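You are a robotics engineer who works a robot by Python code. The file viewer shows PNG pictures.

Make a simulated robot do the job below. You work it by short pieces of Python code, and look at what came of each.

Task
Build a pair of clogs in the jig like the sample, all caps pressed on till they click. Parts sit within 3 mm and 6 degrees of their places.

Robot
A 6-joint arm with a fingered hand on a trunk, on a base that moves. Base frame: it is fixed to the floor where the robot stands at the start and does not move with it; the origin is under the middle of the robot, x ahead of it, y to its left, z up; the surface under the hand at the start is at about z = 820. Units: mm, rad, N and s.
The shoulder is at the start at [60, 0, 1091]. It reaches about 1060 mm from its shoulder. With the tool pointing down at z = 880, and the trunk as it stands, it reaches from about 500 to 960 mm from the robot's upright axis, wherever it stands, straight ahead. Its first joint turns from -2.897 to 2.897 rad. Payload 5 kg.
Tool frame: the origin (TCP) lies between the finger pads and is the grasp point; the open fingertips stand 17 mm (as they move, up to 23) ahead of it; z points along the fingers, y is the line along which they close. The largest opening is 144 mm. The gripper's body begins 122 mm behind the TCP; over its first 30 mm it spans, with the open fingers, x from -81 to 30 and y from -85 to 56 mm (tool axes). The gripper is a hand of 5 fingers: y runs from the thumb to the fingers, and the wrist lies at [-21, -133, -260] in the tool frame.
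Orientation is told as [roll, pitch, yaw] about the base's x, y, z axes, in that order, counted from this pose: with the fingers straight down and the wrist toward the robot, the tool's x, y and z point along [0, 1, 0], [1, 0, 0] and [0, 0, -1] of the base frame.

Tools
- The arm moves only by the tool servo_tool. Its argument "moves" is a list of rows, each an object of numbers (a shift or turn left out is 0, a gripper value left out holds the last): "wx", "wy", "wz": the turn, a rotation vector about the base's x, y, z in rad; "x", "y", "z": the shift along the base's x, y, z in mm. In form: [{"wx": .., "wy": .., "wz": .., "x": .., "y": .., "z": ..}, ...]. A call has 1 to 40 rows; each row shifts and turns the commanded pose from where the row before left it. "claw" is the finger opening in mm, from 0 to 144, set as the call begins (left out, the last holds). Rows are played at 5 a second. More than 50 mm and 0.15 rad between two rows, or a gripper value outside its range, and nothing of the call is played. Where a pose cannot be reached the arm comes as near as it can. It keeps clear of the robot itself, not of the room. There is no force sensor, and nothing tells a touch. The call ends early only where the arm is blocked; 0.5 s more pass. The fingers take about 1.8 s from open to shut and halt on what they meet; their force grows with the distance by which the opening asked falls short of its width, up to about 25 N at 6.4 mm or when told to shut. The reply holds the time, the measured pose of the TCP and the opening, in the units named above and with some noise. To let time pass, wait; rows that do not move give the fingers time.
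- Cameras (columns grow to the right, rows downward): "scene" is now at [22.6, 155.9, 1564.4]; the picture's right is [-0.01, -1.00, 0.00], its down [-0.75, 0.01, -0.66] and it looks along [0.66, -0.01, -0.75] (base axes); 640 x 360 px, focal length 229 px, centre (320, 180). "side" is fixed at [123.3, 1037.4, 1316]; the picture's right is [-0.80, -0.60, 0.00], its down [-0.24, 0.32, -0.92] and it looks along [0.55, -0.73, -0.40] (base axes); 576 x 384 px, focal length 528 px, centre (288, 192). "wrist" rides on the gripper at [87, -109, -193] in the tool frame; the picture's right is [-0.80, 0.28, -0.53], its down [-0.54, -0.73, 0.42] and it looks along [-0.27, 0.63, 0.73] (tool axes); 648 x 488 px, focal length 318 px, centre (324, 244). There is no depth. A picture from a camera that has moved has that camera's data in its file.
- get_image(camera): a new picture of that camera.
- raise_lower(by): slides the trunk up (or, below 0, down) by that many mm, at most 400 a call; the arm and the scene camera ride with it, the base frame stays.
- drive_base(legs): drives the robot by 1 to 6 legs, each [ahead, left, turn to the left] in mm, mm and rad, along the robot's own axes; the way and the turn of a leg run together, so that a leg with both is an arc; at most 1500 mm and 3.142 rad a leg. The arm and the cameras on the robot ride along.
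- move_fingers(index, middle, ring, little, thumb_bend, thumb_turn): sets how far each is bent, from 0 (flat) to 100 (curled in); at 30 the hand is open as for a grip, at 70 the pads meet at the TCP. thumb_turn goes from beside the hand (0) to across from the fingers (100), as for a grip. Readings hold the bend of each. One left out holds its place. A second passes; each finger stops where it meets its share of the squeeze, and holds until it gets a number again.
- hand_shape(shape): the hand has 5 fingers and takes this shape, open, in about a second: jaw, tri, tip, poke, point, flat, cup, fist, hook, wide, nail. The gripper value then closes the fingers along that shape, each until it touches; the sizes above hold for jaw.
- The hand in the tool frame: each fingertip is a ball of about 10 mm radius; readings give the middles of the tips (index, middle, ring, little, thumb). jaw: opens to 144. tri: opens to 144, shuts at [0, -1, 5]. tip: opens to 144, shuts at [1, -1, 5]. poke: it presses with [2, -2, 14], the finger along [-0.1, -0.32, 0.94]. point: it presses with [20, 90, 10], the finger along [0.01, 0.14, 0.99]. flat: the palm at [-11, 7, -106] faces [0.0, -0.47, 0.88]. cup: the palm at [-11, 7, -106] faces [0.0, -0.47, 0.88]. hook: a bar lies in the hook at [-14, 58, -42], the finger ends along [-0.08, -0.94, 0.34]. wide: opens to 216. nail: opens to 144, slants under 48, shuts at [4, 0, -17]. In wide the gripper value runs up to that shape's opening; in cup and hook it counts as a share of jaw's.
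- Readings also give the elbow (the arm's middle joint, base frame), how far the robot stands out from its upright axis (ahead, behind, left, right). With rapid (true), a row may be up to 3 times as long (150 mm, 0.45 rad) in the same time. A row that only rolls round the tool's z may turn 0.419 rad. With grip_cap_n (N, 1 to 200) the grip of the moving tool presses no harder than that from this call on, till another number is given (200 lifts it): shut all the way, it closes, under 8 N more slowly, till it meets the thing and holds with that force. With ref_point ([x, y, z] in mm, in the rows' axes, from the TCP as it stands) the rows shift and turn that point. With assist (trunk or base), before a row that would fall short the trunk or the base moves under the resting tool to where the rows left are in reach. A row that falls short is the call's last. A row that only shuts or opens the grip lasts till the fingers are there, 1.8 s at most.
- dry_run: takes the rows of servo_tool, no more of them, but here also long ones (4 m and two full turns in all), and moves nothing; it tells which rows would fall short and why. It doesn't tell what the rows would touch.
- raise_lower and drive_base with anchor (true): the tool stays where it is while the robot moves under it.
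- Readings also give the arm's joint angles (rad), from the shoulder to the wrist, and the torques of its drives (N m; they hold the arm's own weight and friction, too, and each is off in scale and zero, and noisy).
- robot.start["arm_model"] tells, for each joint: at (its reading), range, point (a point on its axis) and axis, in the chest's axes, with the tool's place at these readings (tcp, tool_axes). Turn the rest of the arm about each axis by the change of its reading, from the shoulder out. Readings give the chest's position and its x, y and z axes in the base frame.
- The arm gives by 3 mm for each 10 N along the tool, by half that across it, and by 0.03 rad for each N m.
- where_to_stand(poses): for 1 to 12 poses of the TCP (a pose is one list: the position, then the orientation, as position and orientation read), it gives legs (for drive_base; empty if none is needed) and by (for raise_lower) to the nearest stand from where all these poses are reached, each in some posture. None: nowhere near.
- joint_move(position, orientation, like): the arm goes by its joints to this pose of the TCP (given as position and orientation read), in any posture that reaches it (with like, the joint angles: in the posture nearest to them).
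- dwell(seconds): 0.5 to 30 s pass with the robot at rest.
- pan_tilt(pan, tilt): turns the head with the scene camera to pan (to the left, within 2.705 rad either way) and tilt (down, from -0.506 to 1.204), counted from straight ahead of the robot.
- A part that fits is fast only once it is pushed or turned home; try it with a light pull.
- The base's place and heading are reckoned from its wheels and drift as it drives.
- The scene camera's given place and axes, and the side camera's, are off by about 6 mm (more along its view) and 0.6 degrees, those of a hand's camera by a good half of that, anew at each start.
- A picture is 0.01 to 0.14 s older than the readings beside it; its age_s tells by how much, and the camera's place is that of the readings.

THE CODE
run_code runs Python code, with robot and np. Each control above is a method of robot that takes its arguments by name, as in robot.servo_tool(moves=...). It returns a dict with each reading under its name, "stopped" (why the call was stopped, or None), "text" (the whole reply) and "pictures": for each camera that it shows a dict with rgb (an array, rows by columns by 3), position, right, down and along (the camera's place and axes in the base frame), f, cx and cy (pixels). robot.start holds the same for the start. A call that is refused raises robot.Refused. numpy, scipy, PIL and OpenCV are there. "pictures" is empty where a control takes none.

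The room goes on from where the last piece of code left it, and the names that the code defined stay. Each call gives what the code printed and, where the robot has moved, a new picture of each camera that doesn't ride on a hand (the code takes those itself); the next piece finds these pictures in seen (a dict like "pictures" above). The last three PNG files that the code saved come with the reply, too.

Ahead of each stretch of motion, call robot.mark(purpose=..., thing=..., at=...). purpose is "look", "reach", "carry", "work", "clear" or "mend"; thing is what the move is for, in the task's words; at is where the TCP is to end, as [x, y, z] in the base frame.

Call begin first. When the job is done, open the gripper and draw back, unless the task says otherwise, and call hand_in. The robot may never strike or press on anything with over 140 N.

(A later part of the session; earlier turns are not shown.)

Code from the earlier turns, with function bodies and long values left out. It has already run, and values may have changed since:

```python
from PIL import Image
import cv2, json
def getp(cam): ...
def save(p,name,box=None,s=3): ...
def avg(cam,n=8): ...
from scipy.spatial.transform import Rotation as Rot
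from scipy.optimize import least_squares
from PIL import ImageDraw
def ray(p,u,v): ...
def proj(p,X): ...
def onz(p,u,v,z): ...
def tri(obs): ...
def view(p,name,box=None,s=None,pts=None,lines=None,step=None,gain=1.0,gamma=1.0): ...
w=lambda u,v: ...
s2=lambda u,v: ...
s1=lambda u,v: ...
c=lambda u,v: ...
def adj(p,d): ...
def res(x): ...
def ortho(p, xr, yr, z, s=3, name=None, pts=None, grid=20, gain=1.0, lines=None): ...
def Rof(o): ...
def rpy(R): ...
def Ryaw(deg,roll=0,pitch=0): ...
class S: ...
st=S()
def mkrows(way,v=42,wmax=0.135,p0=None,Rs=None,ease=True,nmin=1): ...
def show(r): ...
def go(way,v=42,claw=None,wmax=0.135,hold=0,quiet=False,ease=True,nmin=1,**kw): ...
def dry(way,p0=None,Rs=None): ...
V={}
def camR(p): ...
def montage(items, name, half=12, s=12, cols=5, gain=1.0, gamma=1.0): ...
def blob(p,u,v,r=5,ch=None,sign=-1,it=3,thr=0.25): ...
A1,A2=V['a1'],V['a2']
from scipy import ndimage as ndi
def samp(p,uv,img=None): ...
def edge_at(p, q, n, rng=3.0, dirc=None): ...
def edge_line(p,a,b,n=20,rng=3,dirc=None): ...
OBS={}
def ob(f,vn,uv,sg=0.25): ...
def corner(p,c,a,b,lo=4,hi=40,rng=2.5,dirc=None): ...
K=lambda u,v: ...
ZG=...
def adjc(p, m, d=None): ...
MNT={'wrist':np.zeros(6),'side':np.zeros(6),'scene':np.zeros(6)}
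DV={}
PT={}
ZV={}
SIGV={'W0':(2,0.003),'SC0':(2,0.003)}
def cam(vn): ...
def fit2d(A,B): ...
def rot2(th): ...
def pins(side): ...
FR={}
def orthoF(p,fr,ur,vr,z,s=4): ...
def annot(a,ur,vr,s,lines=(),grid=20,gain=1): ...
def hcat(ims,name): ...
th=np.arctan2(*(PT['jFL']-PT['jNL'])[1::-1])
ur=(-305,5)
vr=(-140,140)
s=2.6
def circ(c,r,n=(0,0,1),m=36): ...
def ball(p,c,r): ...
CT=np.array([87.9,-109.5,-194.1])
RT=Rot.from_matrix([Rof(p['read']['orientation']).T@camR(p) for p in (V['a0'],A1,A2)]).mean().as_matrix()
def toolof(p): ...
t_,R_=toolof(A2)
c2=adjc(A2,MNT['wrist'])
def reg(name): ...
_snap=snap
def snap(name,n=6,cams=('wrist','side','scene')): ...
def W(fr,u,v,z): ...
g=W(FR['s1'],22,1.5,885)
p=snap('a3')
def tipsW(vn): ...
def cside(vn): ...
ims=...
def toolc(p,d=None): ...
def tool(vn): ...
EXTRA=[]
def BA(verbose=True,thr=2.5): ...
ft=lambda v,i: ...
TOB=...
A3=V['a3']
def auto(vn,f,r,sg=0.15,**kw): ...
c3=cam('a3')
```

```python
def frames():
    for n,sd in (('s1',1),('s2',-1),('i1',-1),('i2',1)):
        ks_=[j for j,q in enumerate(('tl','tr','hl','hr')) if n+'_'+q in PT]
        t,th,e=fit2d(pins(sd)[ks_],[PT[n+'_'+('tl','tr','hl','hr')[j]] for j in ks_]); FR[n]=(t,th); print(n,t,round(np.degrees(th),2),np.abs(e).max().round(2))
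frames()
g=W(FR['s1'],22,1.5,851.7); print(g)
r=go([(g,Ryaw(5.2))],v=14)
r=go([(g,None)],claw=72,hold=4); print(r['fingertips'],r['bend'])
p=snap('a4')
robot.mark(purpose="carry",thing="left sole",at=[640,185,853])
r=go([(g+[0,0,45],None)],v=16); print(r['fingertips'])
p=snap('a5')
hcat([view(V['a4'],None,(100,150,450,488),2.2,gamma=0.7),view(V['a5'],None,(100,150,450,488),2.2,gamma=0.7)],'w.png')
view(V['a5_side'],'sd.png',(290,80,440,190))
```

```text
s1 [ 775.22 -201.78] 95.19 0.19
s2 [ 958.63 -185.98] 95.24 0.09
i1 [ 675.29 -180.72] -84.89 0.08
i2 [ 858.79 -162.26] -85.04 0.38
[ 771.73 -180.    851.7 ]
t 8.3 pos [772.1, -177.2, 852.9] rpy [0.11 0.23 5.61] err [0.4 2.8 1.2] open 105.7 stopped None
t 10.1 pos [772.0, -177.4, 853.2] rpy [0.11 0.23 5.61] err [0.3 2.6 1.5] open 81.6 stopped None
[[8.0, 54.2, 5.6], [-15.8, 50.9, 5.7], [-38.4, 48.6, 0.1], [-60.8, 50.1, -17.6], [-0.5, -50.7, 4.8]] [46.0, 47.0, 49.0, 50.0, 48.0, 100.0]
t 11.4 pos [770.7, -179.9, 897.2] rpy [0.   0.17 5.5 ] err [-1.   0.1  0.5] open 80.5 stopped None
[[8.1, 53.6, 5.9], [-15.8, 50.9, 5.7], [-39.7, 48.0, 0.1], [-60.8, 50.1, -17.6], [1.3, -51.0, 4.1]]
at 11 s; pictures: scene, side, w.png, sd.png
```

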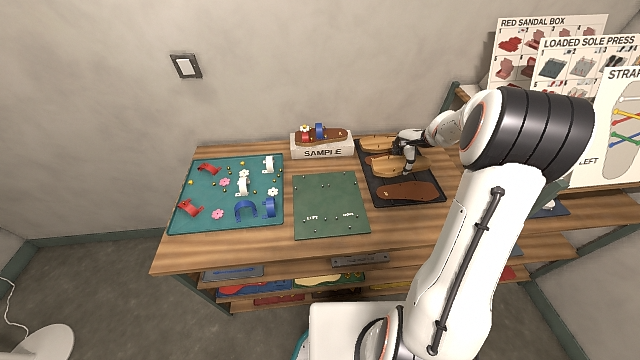

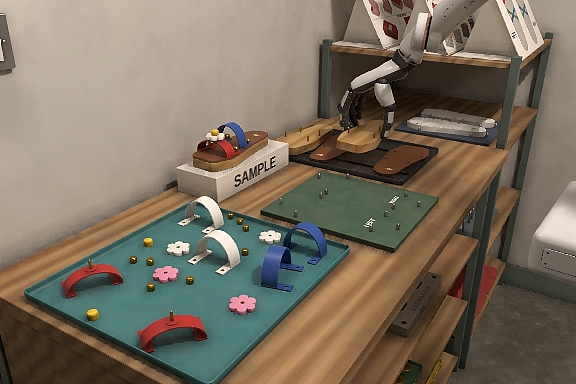

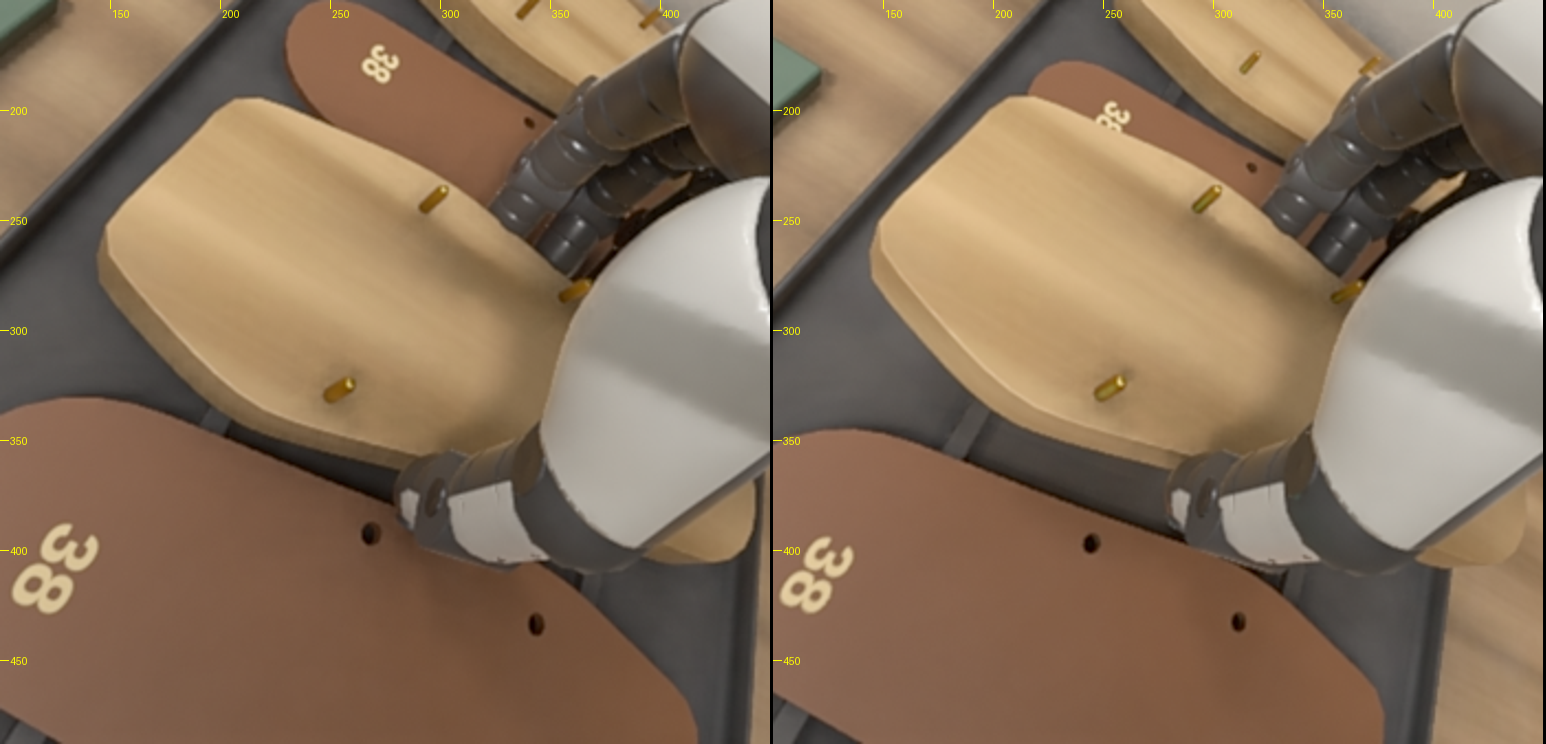

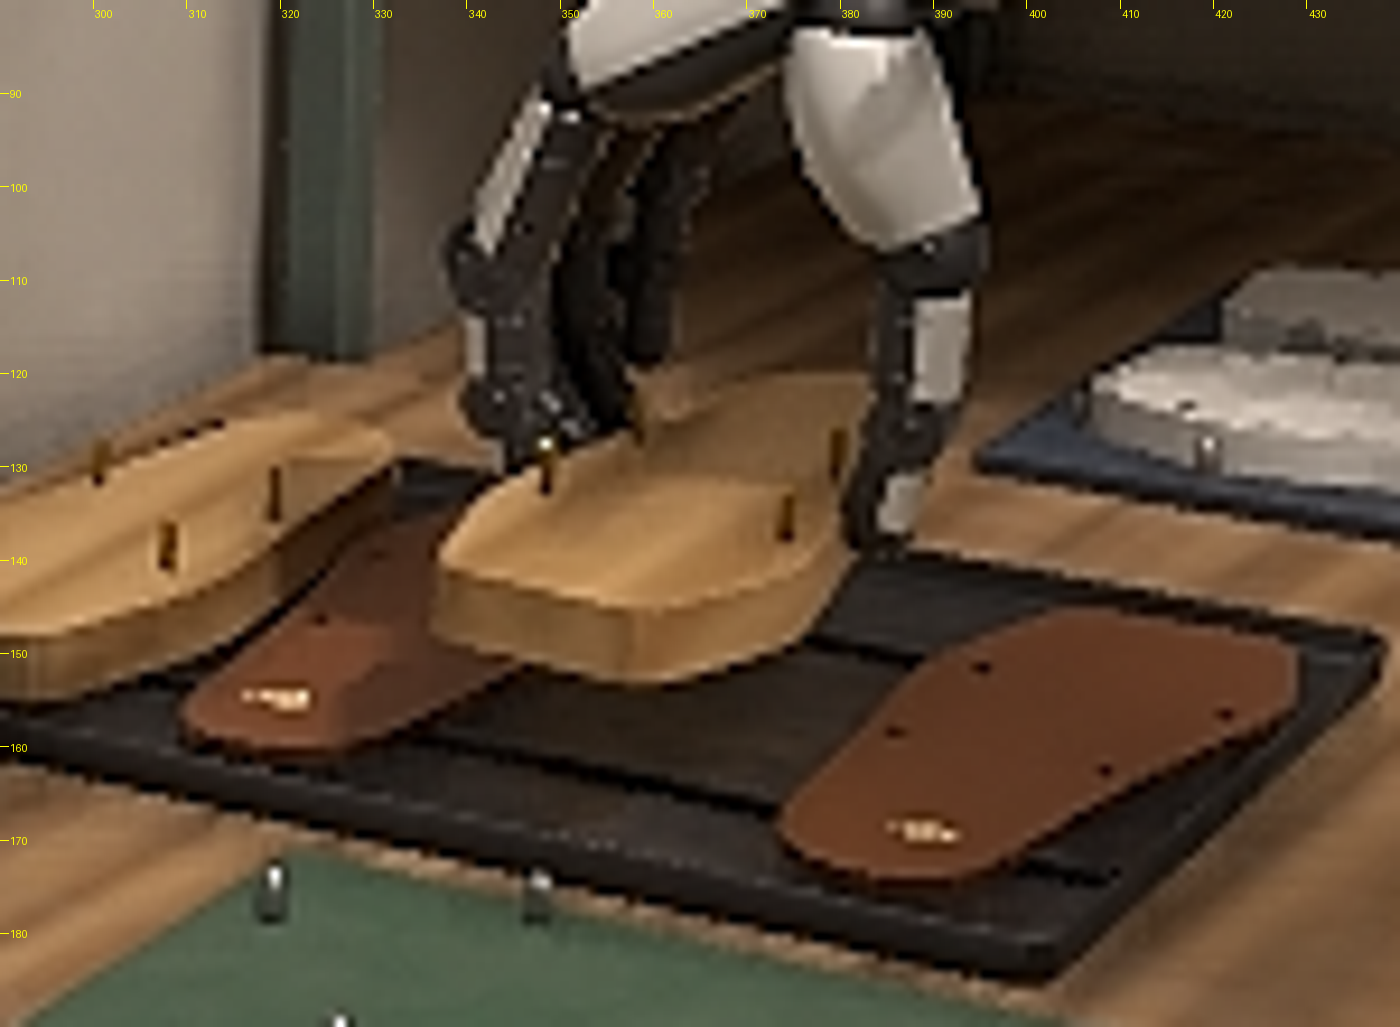

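```python
from scipy.interpolate import splprep,splev
from scipy.spatial import ConvexHull
# rough outline of the LEFT shoe (u,v), counter-clockwise
rough=np.array([(-107,-2),(-104,-16),(-96,-27),(-83,-33),(-60,-35),(-30,-37.3),(0,-40.5),(30,-44.3),(55,-46.5),(75,-44.5),(100,-38.5),(120,-32.5),(131,-27.5),(135.5,-20),(137,0),(138.5,20),(138.5,33),(133,40),(120,45.5),(100,52.5),(80,56),(60,54),(30,47.3),(0,41),(-30,36.3),(-60,32.6),(-85,28.5),(-98,21),(-105,10)],float)
def resamp(P,n=240,s=0):
    P=np.vstack([P,P[:1]]); tck,_=splprep(P.T,s=s,per=True); q=np.array(splev(np.linspace(0,1,n,endpoint=False),tck)).T; return q
def normals(q):
    t=np.roll(q,-1,0)-np.roll(q,1,0); t/=np.linalg.norm(t,axis=1)[:,None]; return np.stack([t[:,1],-t[:,0]],1)
OUT=resamp(rough); N=normals(OUT)
if (N*(OUT-OUT.mean(0))).sum()<0: N=-N
def ins_ind(c): # brown insole indicator
    return (c[...,0]-c[...,2])/(c.sum(-1)+20)
meas=[]
for vn,n,sd in (('a1','i1',-1),('a2','i1',-1),('a3','i1',-1),('a2','i2',1),('a3','i2',1)):
    c_=cam(vn); row=np.full(len(OUT),np.nan)
    for j,(q,nn) in enumerate(zip(OUT,N)):
        X=W(FR[n],q[0],q[1]*sd,ZV['ins']); X2=W(FR[n],*((q+nn)*[1,sd]),ZV['ins'])
        nw=X2-X
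        if nw@(c_['position']-X)>5: continue   # the side face would show
        ts=np.arange(-4,4.01,0.2); uv=proj(c_,X+ts[:,None]*nw)
        if uv.min()<2 or uv[:,0].max()>645 or uv[:,1].max()>485: continue
        cc=samp(c_,uv); a=cc[:4].mean(0);b=cc[-4:].mean(0)
        if not(0.14<ins_ind(a)<0.5 and a[1]/a[0]<0.72 and abs(ins_ind(b))<0.04 and b.mean()<80): continue
        al=(cc-b)@(a-b)/((a-b)@(a-b)); row[j]=ts[0]-0.1+al.sum()*0.2
    meas.append(row)
meas=np.array(meas)
import warnings; warnings.simplefilter('ignore')
m=np.nanmedian(meas,0); print(np.round(m[::3],1))
def inhand(X,vn): t_,R_=tool(vn); return (np.asarray(X)-t_)@R_
s=3;ur=(-125,150);vr=(-62,62)
OL=np.vstack([OUT,OUT[:1]])
hcat([annot(orthoF(cam(v),FR[n],ur,vr,z,s),ur,vr,s,[OL*[1,sd]]) for v,n,z,sd in (('a2','s1',ZV['sole'],1),('a3','s1',ZV['sole'],1),('a3','i1',ZV['ins'],-1),('a1','i1',ZV['ins'],-1))],'o.png')
```

```text
[-0.2 -1.  -1.9 -2.6 -3.2 -3.2 -2.3 -0.9 -0.4  0.3  nan  nan  nan  nan  nan  nan  nan  nan  nan  nan  0.1  0.1  nan  nan  nan  nan  nan  nan  nan
 -0.  -0.3 -0.2 -0.2  0.2  0.3  0.2  0.4 -0.2 -0.2  nan  nan  nan  nan -0.6  0.7  0.9  nan  nan  nan  nan  nan  nan  nan  nan  nan  nan  nan  nan
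  nan  nan  nan  nan  nan  nan  nan -0.2 -0.1 -0.1  0.   0.1 -0.4  0.2 -0.3 -0.3 -0.   0.6  0.8  1.   1.   0.5]
at 11 s; pictures: o.png
```

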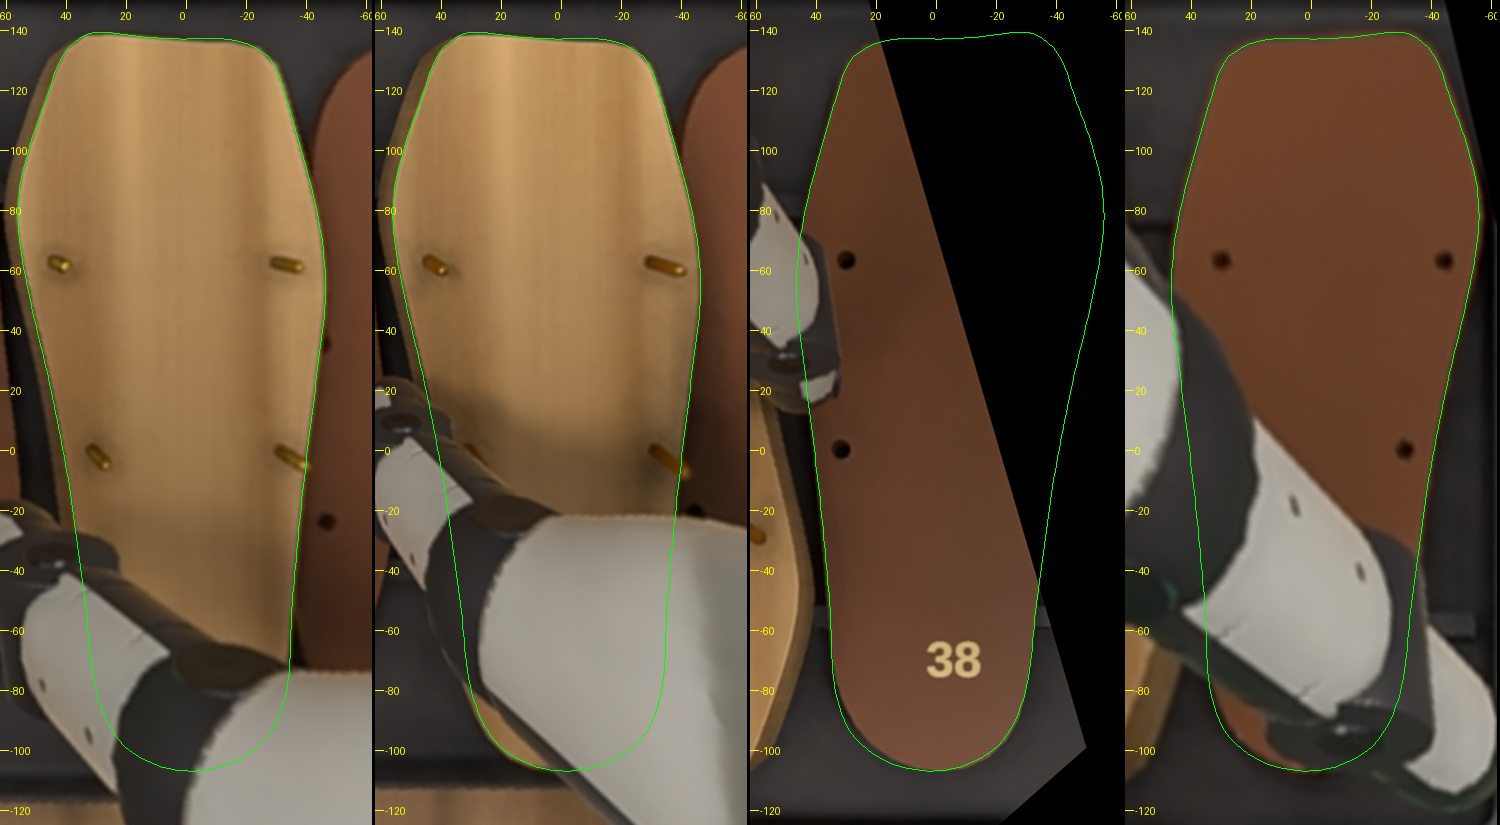

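```python
def radial(vn,n,sd,z,rng=3.5,dirc=None):
    c_=cam(vn); row=np.full(len(OUT),np.nan)
    for j,(q,nn) in enumerate(zip(OUT,N)):
        X=W(FR[n],q[0],q[1]*sd,z); X2=W(FR[n],*((q+nn)*[1,sd]),z); a,b=proj(c_,[X,X2])
        if a.min()<6 or a[0]>641 or a[1]>481: continue
        sc=np.linalg.norm(b-a); e,mg=edge_at(c_,a,(b-a)/sc,rng*sc,dirc)
        if e is not None and mg>4: row[j]=(e-a)@(b-a)/sc**2
    return row
ms_=radial('a3','s1',1,ZV['sole'],2,(-1,-1,-0.6)); mi=radial('a2','i1',-1,ZV['ins'],4,(-1,-0.3,0))
d=np.where(OUT[:,0]>35,ms_,np.where(OUT[:,0]<-5,mi,np.nan)); d[(OUT[:,0]>-5)&(OUT[:,0]<35)&(OUT[:,1]<0)]=mi[(OUT[:,0]>-5)&(OUT[:,0]<35)&(OUT[:,1]<0)]
ok=~np.isnan(d); idx=np.arange(len(d)); d=np.interp(idx,idx[ok],d[ok],period=len(d)); d=ndi.gaussian_filter1d(ndi.median_filter(d,5,mode='wrap'),1.2,mode='wrap')
OUT=OUT+N*d[:,None]; N=normals(OUT); N*=np.sign((N*(OUT-OUT.mean(0))).sum()); OL=np.vstack([OUT,OUT[:1]])
print(np.round(d[::4],1))
# ---- generic edge-based pose fit
def capsule_sil(a,b,r,campos,n=10):
    # silhouette samples (point, outward direction) of a pin: base a (flat), top centre b (round)
    a=np.array(a,float);b=np.array(b,float);ax=(b-a)/np.linalg.norm(b-a);vd=(a+b)/2-campos;vd/=np.linalg.norm(vd)
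    s_=np.cross(ax,vd);s_/=np.linalg.norm(s_);f=np.cross(s_,ax);f*=np.sign(f@-vd); up=np.cross(vd,s_);up*=np.sign(up@ax); out=[]
    for t in np.linspace(0.1,0.9,4):
        for sg in(1,-1): out.append((a+(b-a)*t+sg*s_*r,sg*s_,ax))
    for an in np.radians([-60,-30,0,30,60]):
        d=np.cos(an)*f+np.sin(an)*s_; out.append((a+d*r,d,np.cross(ax,d)))
        d=np.cos(an)*up+np.sin(an)*s_; out.append((b+d*r,d,np.cross(vd,d)))
    return out
def sole_model(sd,pinsidx=(0,1,2,3),urange=(-200,200),bottom=True):
    def f(cp):
        out=[]
        for q,nn in zip(OUT[::2],N[::2]):
            if not urange[0]<q[0]<urange[1]: continue
            X=np.array([q[0],q[1]*sd,0]);n3=np.array([nn[0],nn[1]*sd,0]);t3=np.array([-n3[1],n3[0],0])
            out.append((X,n3,t3,(-1,-1,-0.6),1.0))
        for i in pinsidx:
            P=pins(sd)[i]
            for X,n3,t3 in capsule_sil([*P,0],[*P,14],2.0,cp): out.append((X,n3,t3,(1,1,1),1.0))
        return out
    return f
def fitpose(model,cams,t0,R0_,rngs=(4,2.5,1.5,1.5),prior=(5,5,5,.05,.05,.05),mask=None,minmag=3,verbose=True):
    t=np.array(t0,float);R=np.array(R0_)
    for rng in rngs:
        data=[]
        for ci,c_ in enumerate(cams):
            Xs=[];Es=[];Ns=[];Ws=[]
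            for X,n3,t3,dirc,wt in model(R.T@(c_['position']-t)):
                a,b,d=proj(c_,np.array([X,X+n3*.5,X+t3*.5])@R.T+t)
                hh,ww=c_['rgb'].shape[:2]
                if a.min()<5 or a[0]>ww-5 or a[1]>hh-5: continue
                if mask is not None and mask(ci,a): continue
                tg=d-a
                if np.linalg.norm(tg)<1e-3: continue
                tg/=np.linalg.norm(tg); nn=np.array([-tg[1],tg[0]]); nn*=np.sign(nn@(b-a)) or 1
                e,mg=edge_at(c_,a,nn,rng,dirc)
                if e is None or mg<minmag: continue
                Xs.append(X);Es.append(e);Ns.append(nn);Ws.append(wt)
            if Xs: data.append((c_,np.array(Xs),np.array(Es),np.array(Ns),np.array(Ws)))
        def res(x):
            Rr=Rot.from_rotvec(x[3:]).as_matrix()@R;tt=t+x[:3]
            r=[((proj(c_,Xs@Rr.T+tt)-Es)*Ns).sum(1)*Ws/0.3 for c_,Xs,Es,Ns,Ws in data]
            dv=np.r_[tt-t0,Rot.from_matrix(Rr@np.array(R0_).T).as_rotvec()]
            return np.concatenate(r+[dv/np.array(prior)*2])
        s=least_squares(res,np.zeros(6),loss='cauchy',x_scale=[1,1,1,.01,.01,.01]); t=t+s.x[:3];R=Rot.from_rotvec(s.x[3:]).as_matrix()@R
    if verbose: print('fit',t,'rpy',np.degrees(Rot.from_matrix(R).as_euler('xyz')),'n',len(s.fun)-6,'med px',round(np.median(np.abs(s.fun[:-6]))*0.3,2),'sd',(np.sqrt(np.diag(np.linalg.pinv(s.jac.T@s.jac)))*[1,1,1,57.3,57.3,57.3]))
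    return t,R
def Rz(th): return Rot.from_rotvec([0,0,th]).as_matrix()
def drawm(model,c_,t,R): return proj(c_,np.array([m[0] for m in model(R.T@(c_['position']-t))])@R.T+t)
for vn in('a4','a5'):
    for f,r_ in (('i1_hl',7),('i1_tl',7),('i2_hl',4)): auto(vn,f,r_)
    auto(vn,'i1_38',28 if vn=='a4' else 25,0.4,ch=[0,1,0],sign=1)
auto('a4','i2_38',14,0.35,ch=[0,1,0],sign=1)
BA(); frames()
hm=lambda ci,a:(a[0]>318 and a[1]>235) or (a[0]>275 and a[1]>352)
mdl=sole_model(1,(0,1),(45,200))
t4,R4=fitpose(mdl,[cam('a4')],np.r_[FR['s1'][0],ZV['sole']],Rz(FR['s1'][1]),mask=hm)
T4,Q4=tool('a4');T5,Q5=tool('a5')
t5,R5=fitpose(mdl,[cam('a5')],T5+Q5@Q4.T@(t4-T4),Q5@Q4.T@R4,mask=hm)
print(T4,T5,np.degrees(rpy(Q4)),np.degrees(rpy(Q5)),inhand(t4,'a4'),inhand(t5,'a5'))
out3=lambda sd,z=0:np.c_[OL*[1,sd],np.full(len(OL),z)]
hcat([view(V['a5'],None,(130,170,450,420),2.6,pts=drawm(mdl,cam('a5'),t5,R5),lines=[proj(cam('a5'),out3(1)@R5.T+t5)]),view(V['a5_side'],None,(325,110,395,165),10,lines=[proj(cam('side'),out3(1,z)@R5.T+t5) for z in(0,-22)])],'w.png')
```

```text
[-0.1 -1.2 -2.1 -2.4 -1.8 -0.6  0.3  0.8  1.   0.9  0.8  0.6  0.5  0.5  0.4  0.3  0.1 -0.4 -0.4 -0.4 -0.3 -0.4 -0.5 -0.3  0.   0.2 -0.1 -0.5 -0.9
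 -0.6 -0.1 -0.3 -0.8 -0.2  0.   0.3  0.2 -0.   0.   0.1 -0.1 -0.4 -0.6 -0.8 -0.8 -0.6 -0.4 -0.2 -0.   0.1  0.2  0.3  0.3  0.2 -0.  -0.   0.5  0.9
  1.   0.7]
cost 27.5 n 148
wrist [-0.37  4.25  0.6   0.04 -0.32 -0.09] +- [0.87 0.81 1.45 0.11 0.12 0.14]
side [ 3.29 -0.6   3.14 -0.35  0.11 -0.25] +- [2.86 2.63 3.05 0.11 0.12 0.12]
scene [-1.53 -0.99  2.64  0.05 -0.25  0.05] +- [4.39 4.2  4.61 0.25 0.26 0.36]
W0 [ 0.2  -2.04 -0.03  0.05  0.05  0.03]
a0 [-0.04  0.29  0.77 -0.   -0.05  0.01]
a1 [ 0.63  0.16 -0.43  0.02 -0.03  0.  ]
a2 [-0.13  0.56  0.43  0.03 -0.02  0.  ]
a3 [-0.54 -0.2   0.26 -0.02  0.02  0.08]
a4 [ 0.49  0.04 -0.18 -0.01  0.03 -0.02]
a5 [-0.39 -0.74 -0.86 -0.02  0.04 -0.05]
{'jig': (833.4, 1.3), 'ins': (833.9, 1.2), 'fl': (831.3, 1.6), 'tab': (826.2, 1.5), 'sole': (851.6, 1.2), 'pt': (866.6, 1.3)}
  out jNL W0 [1.02 0.02]
tips [[0.2, 0.2], [0.0, 0.5], [-0.1, 0.4], [0.4, 0.1], [-0.1, 0.4], [-0.2, -0.1], [-0.1, 0.0]]
s1 [ 775.2  -201.28] 95.27 0.23
s2 [ 958.22 -185.24] 95.32 0.15
i1 [ 675.32 -180.33] -84.81 0.06
i2 [ 858.54 -161.57] -84.97 0.3
fit [ 776.12 -201.46  851.93] rpy [ 0.39  0.23 94.99] n 87 med px 0.12 sd [0.25 0.06 0.49 0.21 0.16 0.11]
fit [ 775.44 -201.24  896.23] rpy [ 0.37  0.26 94.32] n 83 med px 0.09 sd [0.24 0.05 0.49 0.21 0.16 0.11]
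[ 770.89 -179.83  852.42] [ 770.74 -179.88  896.83] [0.05 0.22 5.51] [-0.08  0.12  5.44] [-22.03   3.13   0.45] [-21.7    2.65   0.62]
at 11 s; pictures: w.png
```

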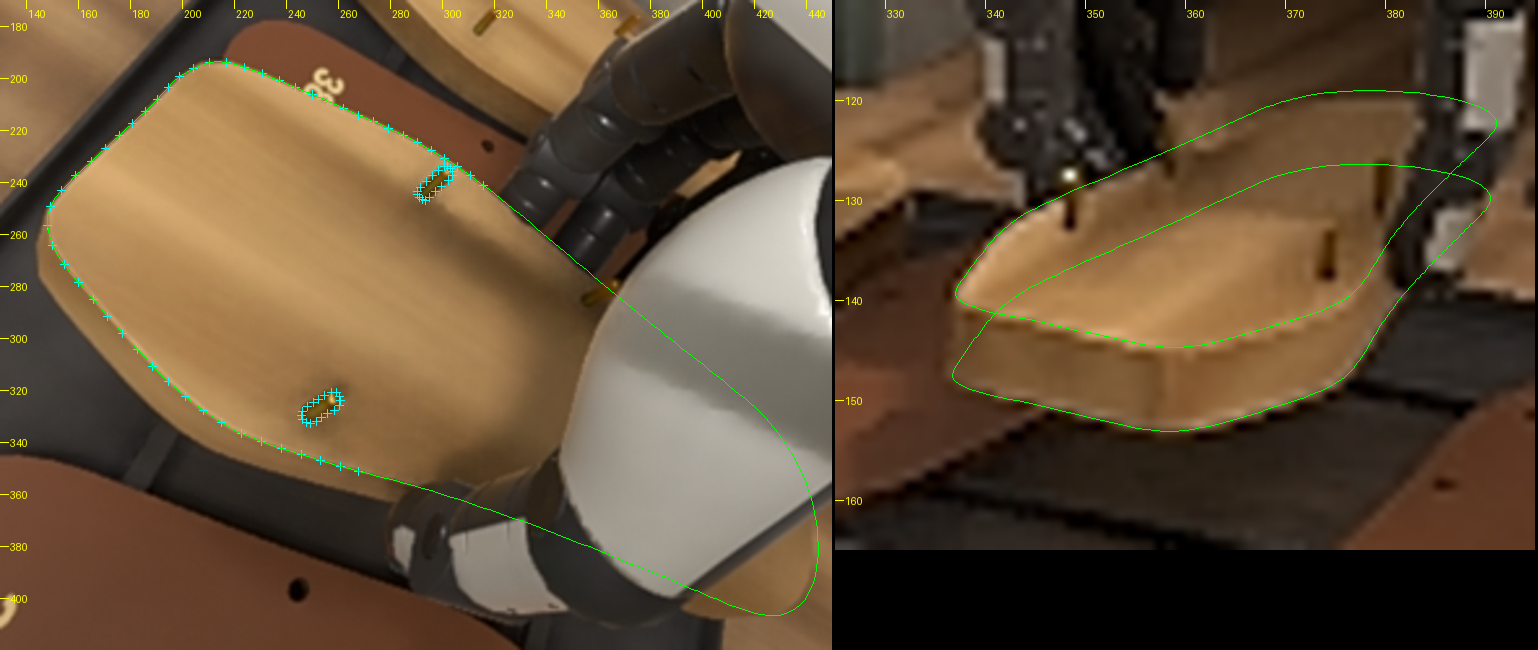

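```python
FR['jig']=(((PT['jFL']+PT['jFR'])/2)[:2],np.radians(5.15))
JP={'toe':(-19.5,86),'fo':(-78,121),'fi':(-78,12.5),'ho':(-234.5,97),'hi':(-234.5,20.5),'h':(-276,62)}
def hold(t,R,vn): T,Q=tool(vn); return Q.T@(t-T),Q.T@R
def tool_for(h,t,R): Q=R@h[1].T; return np.array(t)-Q@h[0],Q
h1=hold(t5,R5,'a5')
tp,Q=tool_for(h1,W(FR['jig'],-163.7,60.2,882),Rz(FR['jig'][1])); print(tp,np.degrees(rpy(Q)))
r=go([((tp+st.p)/2+[0,0,16],Ryaw(-40)),(tp,Q)],v=38,wmax=0.13)
p=snap('b0'); print(r['fingertips'])
T,Qq=tool('b0'); c_=cam('b0')
tb,Rb=fitpose(mdl,[c_],T+Qq@h1[0],Qq@h1[1],mask=hm); print(hold(tb,Rb,'b0')[0],h1[0])
jl=[proj(c_,circ(W(FR['jig'],u,v*sg,ZV['jig']),3.5)) for u,v in JP.values() for sg in(1,-1)]
view(p,'w.png',lines=jl+[proj(c_,out3(1)@Rb.T+tb)],pts=proj(c_,[PT[f] for f in PT if f[0] not in 'si']),gamma=0.8)
```

```text
[633.87 184.19 882.68] [  0.17  -0.25 -83.73]
t 15.8 pos [633.2, 184.6, 882.6] rpy [  0.23  -0.29 -83.59] err [-0.7  0.4 -0.1] open 79.9 stopped None
[[8.1, 53.6, 5.9], [-15.8, 50.9, 5.7], [-39.7, 48.0, 0.1], [-60.8, 50.1, -17.6], [-0.1, -51.4, 3.1]]
fit [611.56 180.34 882.29] rpy [-0.32  0.61  5.78] n 77 med px 0.15 sd [0.06 0.26 0.59 0.22 0.24 0.12]
[-22.09   3.17   1.05] [-21.7    2.65   0.62]
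at 16 s; pictures: scene, side, w.png
```

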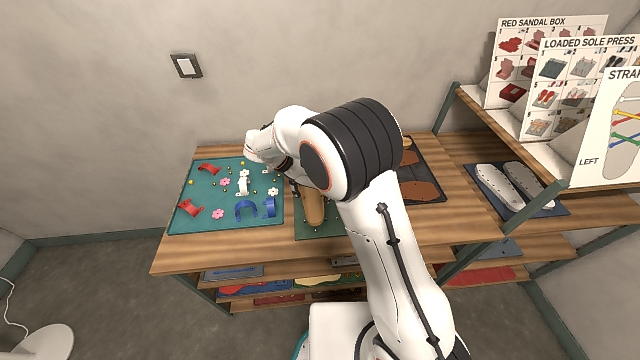

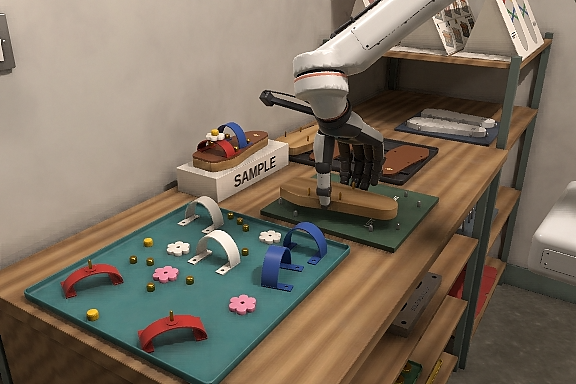

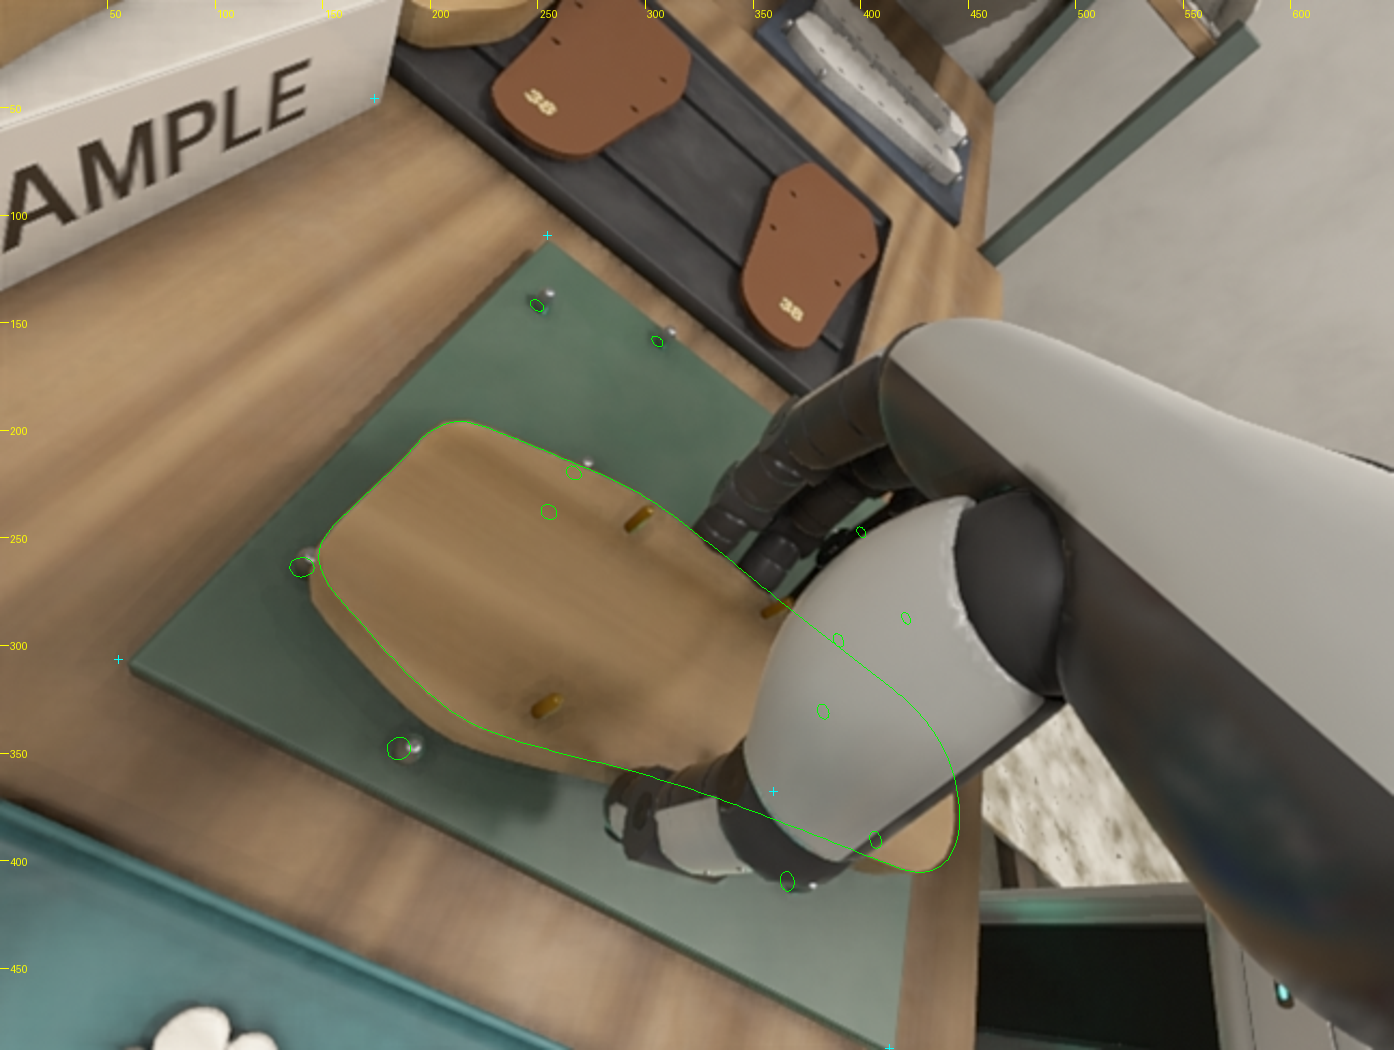

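```python
B0=V['b0']
ob('jFL','b0',corner(B0,K(130,665),K(549,241),K(890,1045)),0.3)
ob('jFR','b0',corner(B0,K(549,241),K(130,665),K(775,412)),0.3)
for f,(u,v) in {'i2_hr':(634,108),'i2_tr':(663,79),'i2_hl':(557,41),'i1_hl':(773,227),'i1_tl':(793,193),'i1_hr':(837,283),'i1_tr':(863,256)}.items(): ob(f,'b0',blob(B0,*K(u,v),r=3),0.2)
ZG['ins'].append('i2_hr')
ob('i2_38','b0',blob(B0,*K(541,102),r=10,ch=[0,1,0],sign=1),0.35); ob('i1_38','b0',blob(B0,*K(791,308),r=8,ch=[0,1,0],sign=1),0.35)
BA(); frames()
c_=cam('b0')
FR['jig']=(((PT['jFL']+PT['jFR'])/2)[:2],np.radians(5.15)); print(FR['jig'],PT['jFL'],PT['jFR'],PT['jNL'])
def pinlines(c_,b,r,h): 
    return [proj(c_,circ(b,r)),ball(c_,np.array(b)+[0,0,h-r],r)]
it=[]
for vn,lst in (('b0',[('toe',1),('fo',1),('toe',-1),('fo',-1),('fi',-1)]),('a1',[('toe',1),('fo',1),('fi',1),('hi',1),('ho',-1)]),('a0',[('ho',1),('h',1),('hi',1),('toe',1)]),('a2',[('fo',-1)])):
    for n,sg in lst:
        b=W(FR['jig'],JP[n][0],JP[n][1]*sg,ZV['jig']); cc=cam(vn); it.append((V[vn],proj(cc,b+[0,0,7]),vn+n,None,pinlines(cc,b,3.5,15)))
montage(it,'m.png',13,11,5,gamma=0.75)
```

```text
cost 38.1 n 168
wrist [-1.29  3.95 -1.44  0.01 -0.23 -0.15] +- [0.71 0.6  0.98 0.08 0.09 0.11]
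side [ 4.69  1.16  0.75 -0.27  0.07 -0.29] +- [2.78 2.38 2.7  0.1  0.12 0.11]
scene [-1.65 -0.76  2.04  0.05 -0.28  0.05] +- [4.42 4.17 4.46 0.24 0.26 0.36]
W0 [ 0.06 -2.16 -0.53  0.08  0.08  0.06]
a0 [-0.13  0.27  0.23  0.02 -0.02  0.04]
a1 [ 0.45  0.37 -0.87  0.01 -0.03  0.02]
a2 [-0.15  0.67  0.88  0.01 -0.03  0.01]
a3 [-0.55 -0.27  0.49 -0.02  0.    0.08]
a4 [ 0.51 -0.09 -0.05 -0.01  0.02 -0.02]
a5 [-0.4  -0.81 -0.59 -0.03  0.03 -0.05]
b0 [ 0.29 -0.01 -0.03  0.02 -0.03 -0.06]
{'jig': (833.6, 1.0), 'ins': (834.7, 1.0), 'fl': (831.2, 1.4), 'tab': (826.2, 1.3), 'sole': (852.5, 1.1), 'pt': (867.5, 1.2)}
  out jNL W0 [1.01 0.01]
tips [[0.7, 0.5], [0.3, 0.7], [0.5, 0.6], [0.7, 0.2], [-0.2, 0.5], [-0.4, 0.0], [-0.4, 0.1]]
s1 [ 774.21 -200.68] 95.3 0.13
s2 [ 957.79 -184.6 ] 95.38 0.12
i1 [ 674.07 -179.92] -84.79 0.12
i2 [ 858.03 -161.15] -84.94 0.39
(array([779.84, 134.87]), np.float64(0.08988445647770797)) [767.42 268.92 833.67] [792.26   0.81 833.58] [471.49 240.73 833.62]
at 16 s; pictures: m.png
```

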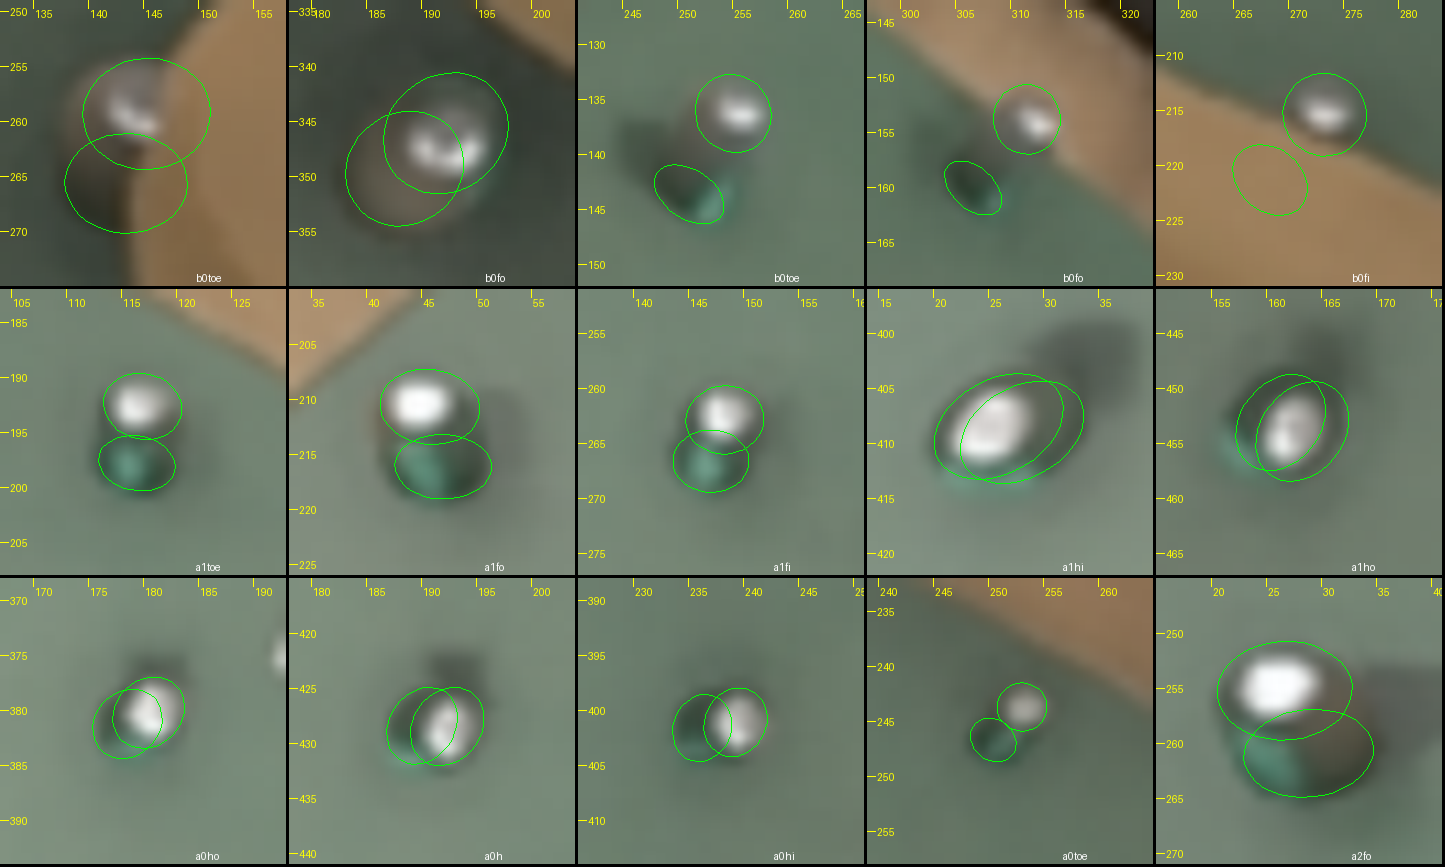

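```python
JW={(n,sg):W(FR['jig'],u,v*sg,ZV['jig']) for n,(u,v) in JP.items() for sg in(1,-1)}
def sdist(q,sd):
    P=OUT*[1,sd];Nn=N*[1,sd]; j=np.argmin(np.linalg.norm(P-q,axis=1)); return (q-P[j])@Nn[j]
def clear(x,sd): return np.array([sdist((JW[(n,sd)][:2]-x[:2])@rot2(x[2]),sd) for n in JP])
NEST={}
for sd in(1,-1):
    x0=np.r_[W(FR['jig'],-163.7,60.2*sd,0)[:2],FR['jig'][1]]
    s_=least_squares(lambda x:clear(x[:3],sd)-x[3],np.r_[x0,5],x_scale=[1,1,.01,1],diff_step=None); NEST[sd]=s_.x[:3]; print(sd,s_.x[:2],np.degrees(s_.x[2]),clear(s_.x[:3],sd))
def hm2(ci,a): return hm(ci,a)
mdl=sole_model(1,(0,1),(45,200))
T,Qq=tool('b0'); c_=cam('b0')
tb,Rb=fitpose(mdl,[c_],T+Qq@h1[0],Qq@h1[1],mask=hm); 
T5,Q5=tool('a5'); t5,R5=fitpose(mdl,[cam('a5')],t5,R5,mask=hm); print(hold(tb,Rb,'b0')[0],hold(t5,R5,'a5')[0]); print(T,np.degrees(rpy(Qq)))
hcat([view(V['b0'],None,(330,330,470,430),5,lines=[proj(c_,out3(1,z)@Rb.T+tb) for z in(0,-22)]),view(V['b0_side'],None,(270,170,410,240),6,lines=[proj(cam('side'),out3(1,z)@Rb.T+tb) for z in(0,-22)]+sum([pinlines(cam('side'),b,3.5,15) for b in JW.values()],[]))],'w.png')
```

```text
1 [611.62 180.07] 4.997634206398159 [5.4  5.39 5.38 5.26 5.26 5.44]
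-1 [622.41  60.31] 5.302365793316856 [5.4  5.39 5.38 5.26 5.26 5.44]
fit [612.72 181.85 883.33] rpy [-0.37  0.63  5.72] n 76 med px 0.14 sd [0.06 0.26 0.59 0.22 0.24 0.12]
fit [ 774.09 -200.36  897.83] rpy [ 0.33  0.34 94.32] n 83 med px 0.09 sd [0.24 0.05 0.49 0.21 0.16 0.11]
[-21.03   1.93  -0.1 ] [-20.64   1.36  -0.67]
[633.4  186.1  883.34] [  0.33  -0.25 -83.63]
at 16 s; pictures: w.png
```

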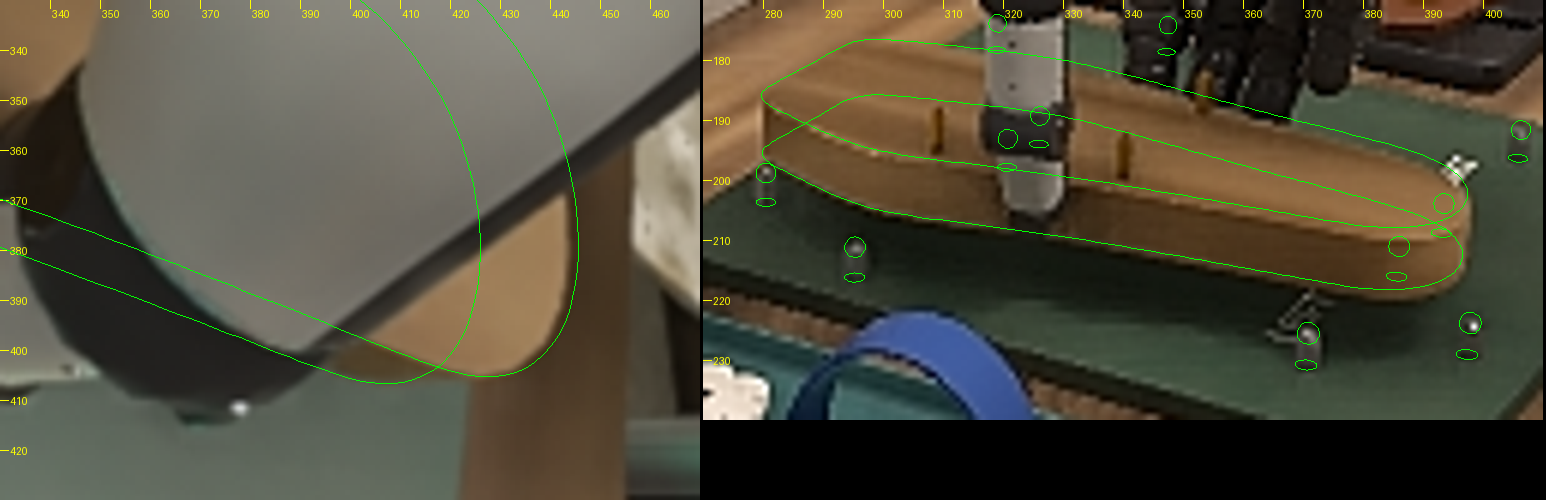

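```python
def sole_model2(sd,pinsidx=(0,1),top=lambda q:True,th=22):
    def f(cp):
        out=[]; far=np.linalg.norm(cp)>600
        for q,nn in zip(OUT[::2],N[::2]):
            X=np.array([q[0],q[1]*sd,0]);n3=np.array([nn[0],nn[1]*sd,0]);t3=np.array([-n3[1],n3[0],0])
            facing=n3@(cp-X)/np.linalg.norm(cp-X)
            if far:
                if abs(q[0]-10)<62: continue
                if facing<-0.15: out.append((X,n3,t3,(-1,-0.6,0),0.7))
                elif facing>0.15: out.append((X,n3,t3,(-1,-1,-0.6),0.5)); out.append((X-[0,0,th],n3,t3,(-1,-0.5,0),0.7))
            elif q[0]>45 or q[0]<-85: out.append((X,n3,t3,(-1,-1,-0.6),1.0))
        if not far:
            for i in pinsidx:
                P=pins(sd)[i]
                for X,n3,t3 in capsule_sil([*P,0],[*P,14],2.0,cp): out.append((X,n3,t3,(1,1,1),1.0))
        return out
    return f
hm3=lambda ci,a: ci==0 and hm(ci,a) and not (a[0]>430 and a[1]>372)
m2=sole_model2(1)
tb,Rb=fitpose(m2,[c_,adjc(V['b0_side'],MNT['side'])],tb,Rb,mask=hm3,minmag=2)
hcat([view(V['b0'],None,(130,170,470,430),2.4,lines=[proj(c_,out3(1,z)@Rb.T+tb) for z in(0,)]),view(V['b0_side'],None,(270,170,410,240),5,lines=[proj(cam('side'),out3(1,z)@Rb.T+tb) for z in(0,-22)])],'w.png')
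```

```text
fit [612.7  181.69 881.83] rpy [-0.98  0.09  5.66] n 160 med px 0.22 sd [0.05 0.11 0.15 0.16 0.08 0.06]
at 16 s; pictures: w.png
```

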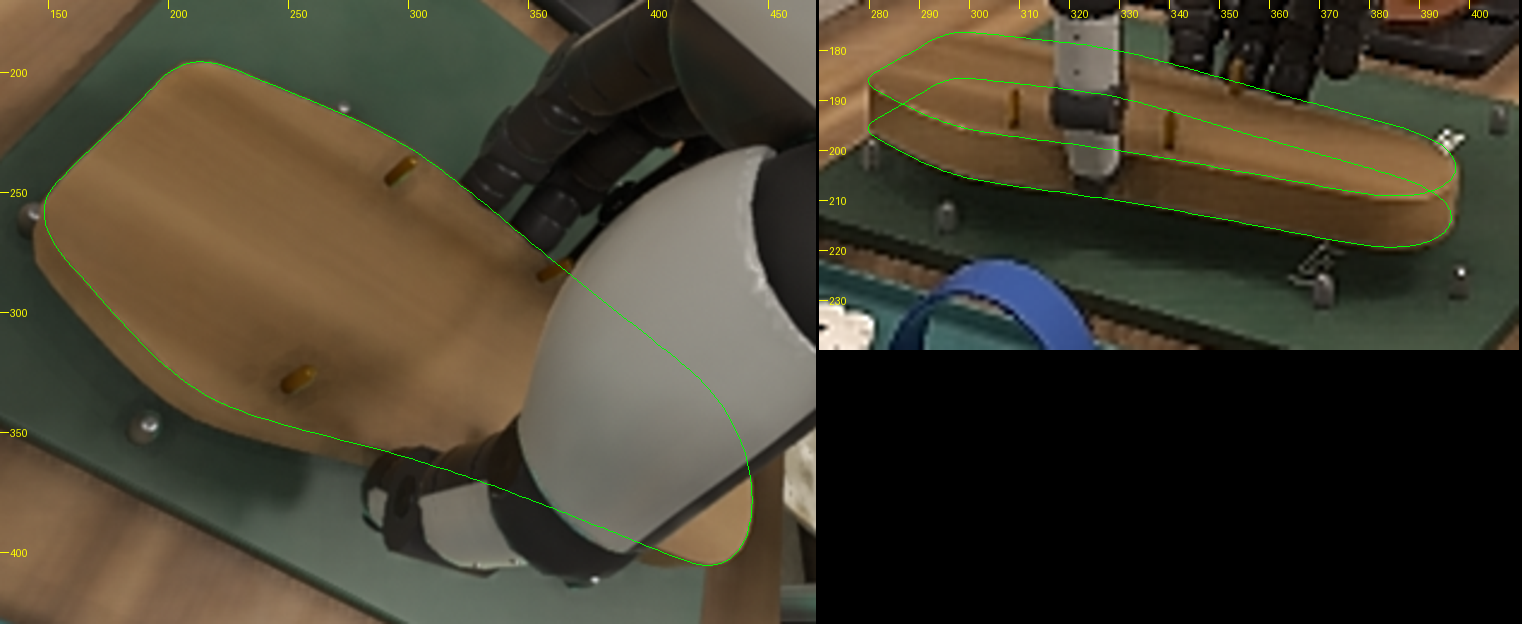

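```python
def corr(t_now,R_now,t_goal,R_goal,T):
    # commanded pose that takes the held thing from its measured pose to the goal
    dR=R_goal@R_now.T; Tn=np.array(t_goal)+dR@(T-t_now)
    return st.p+(Tn-T),dR@st.R
def locate(vn,feats,prior=(0.6,0.0012)):
    # per-picture pose correction from known landmarks {name:(uv,sigma)}
    p=V[vn]; X=np.array([PT[f] if isinstance(f,str) else f for f,_,_ in feats]);U=np.array([u for _,u,_ in feats]);Sg=np.array([s for _,_,s in feats])
    s=least_squares(lambda d:np.r_[((proj(adjc(p,MNT[p['cam']],d),X)-U)/Sg[:,None]).ravel(),d[:3]/prior[0],d[3:]/prior[1]],np.zeros(6),loss='soft_l1',x_scale=[1,1,1,.003,.003,.003])
    DV[vn]=s.x; print('locate',vn,s.x*[1,1,1,57.3,57.3,57.3],'res',np.round((proj(cam(vn),X)-U).ravel(),1))
def jigcorner(vn,f):
    c_=cam(vn); nb={'jFL':('jFR','jNL'),'jFR':('jFL','jNR'),'jNL':('jFL','jNR'),'jNR':('jNL','jFR')}[f]; P=dict(PT); P['jNR']=PT['jNL']+PT['jFR']-PT['jFL']
    a=proj(c_,P[f]); e=[proj(c_,P[f]+(P[n]-P[f])*0.3) for n in nb]
    return corner(c_,a,e[0],e[1],rng=3)
goalR=Rot.from_euler('xyz',[-0.3,0,5.1],degrees=True).as_matrix()
pp,RR=corr(tb,Rb,np.r_[NEST[1][:2],872],goalR,T); print(pp-st.p)
hb=hold(tb,Rb,'b0')
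r=go([(pp,RR)],v=5)
p=snap('b1'); 
locate('b1',[(f,jigcorner('b1',f),0.3) for f in('jFL','jFR')]+[(f,blob(p,*proj(cam('b1'),PT[f]),r=3),0.2) for f in('i1_hl','i1_hr','i1_tl','i1_tr','i2_hr','i2_tr')])
T,Qq=tool('b1'); c_=cam('b1'); print(T,np.degrees(rpy(Qq)),'cmd',st.p,np.degrees(rpy(st.R)))
tb,Rb=fitpose(m2,[c_,adjc(V['b1_side'],MNT['side'])],T+Qq@hb[0],Qq@hb[1],mask=hm3,minmag=2)
print(clear(np.r_[tb[:2],np.arctan2(Rb[1,0],Rb[0,0])],1)-3.5)
```

```text
[-1.04 -1.84 -9.76]
t 16.7 pos [633.3, 183.1, 873.2] rpy [  0.29   0.23 -84.05] err [0.5 0.8 0.3] open 79.9 stopped None
locate b1 [ 1.14 -0.12  1.9  -0.04 -0.04 -0.05] res [-0.2 -0.   0.8 -0.   0.   0.1 -0.1 -0.1 -0.1 -0.1  0.  -0.1 -0.  -0.   0.3  0.2]
[632.18 183.62 873.29] [  0.3    0.18 -84.16] cmd [632.83 182.35 872.92] [  0.27   0.43 -84.29]
fit [611.47 179.5  871.8 ] rpy [-0.56  0.11  5.11] n 162 med px 0.2 sd [0.05 0.12 0.15 0.15 0.08 0.07]
[2.15 2.31 1.53 2.42 1.04 1.77]
at 17 s; pictures: scene, side
```

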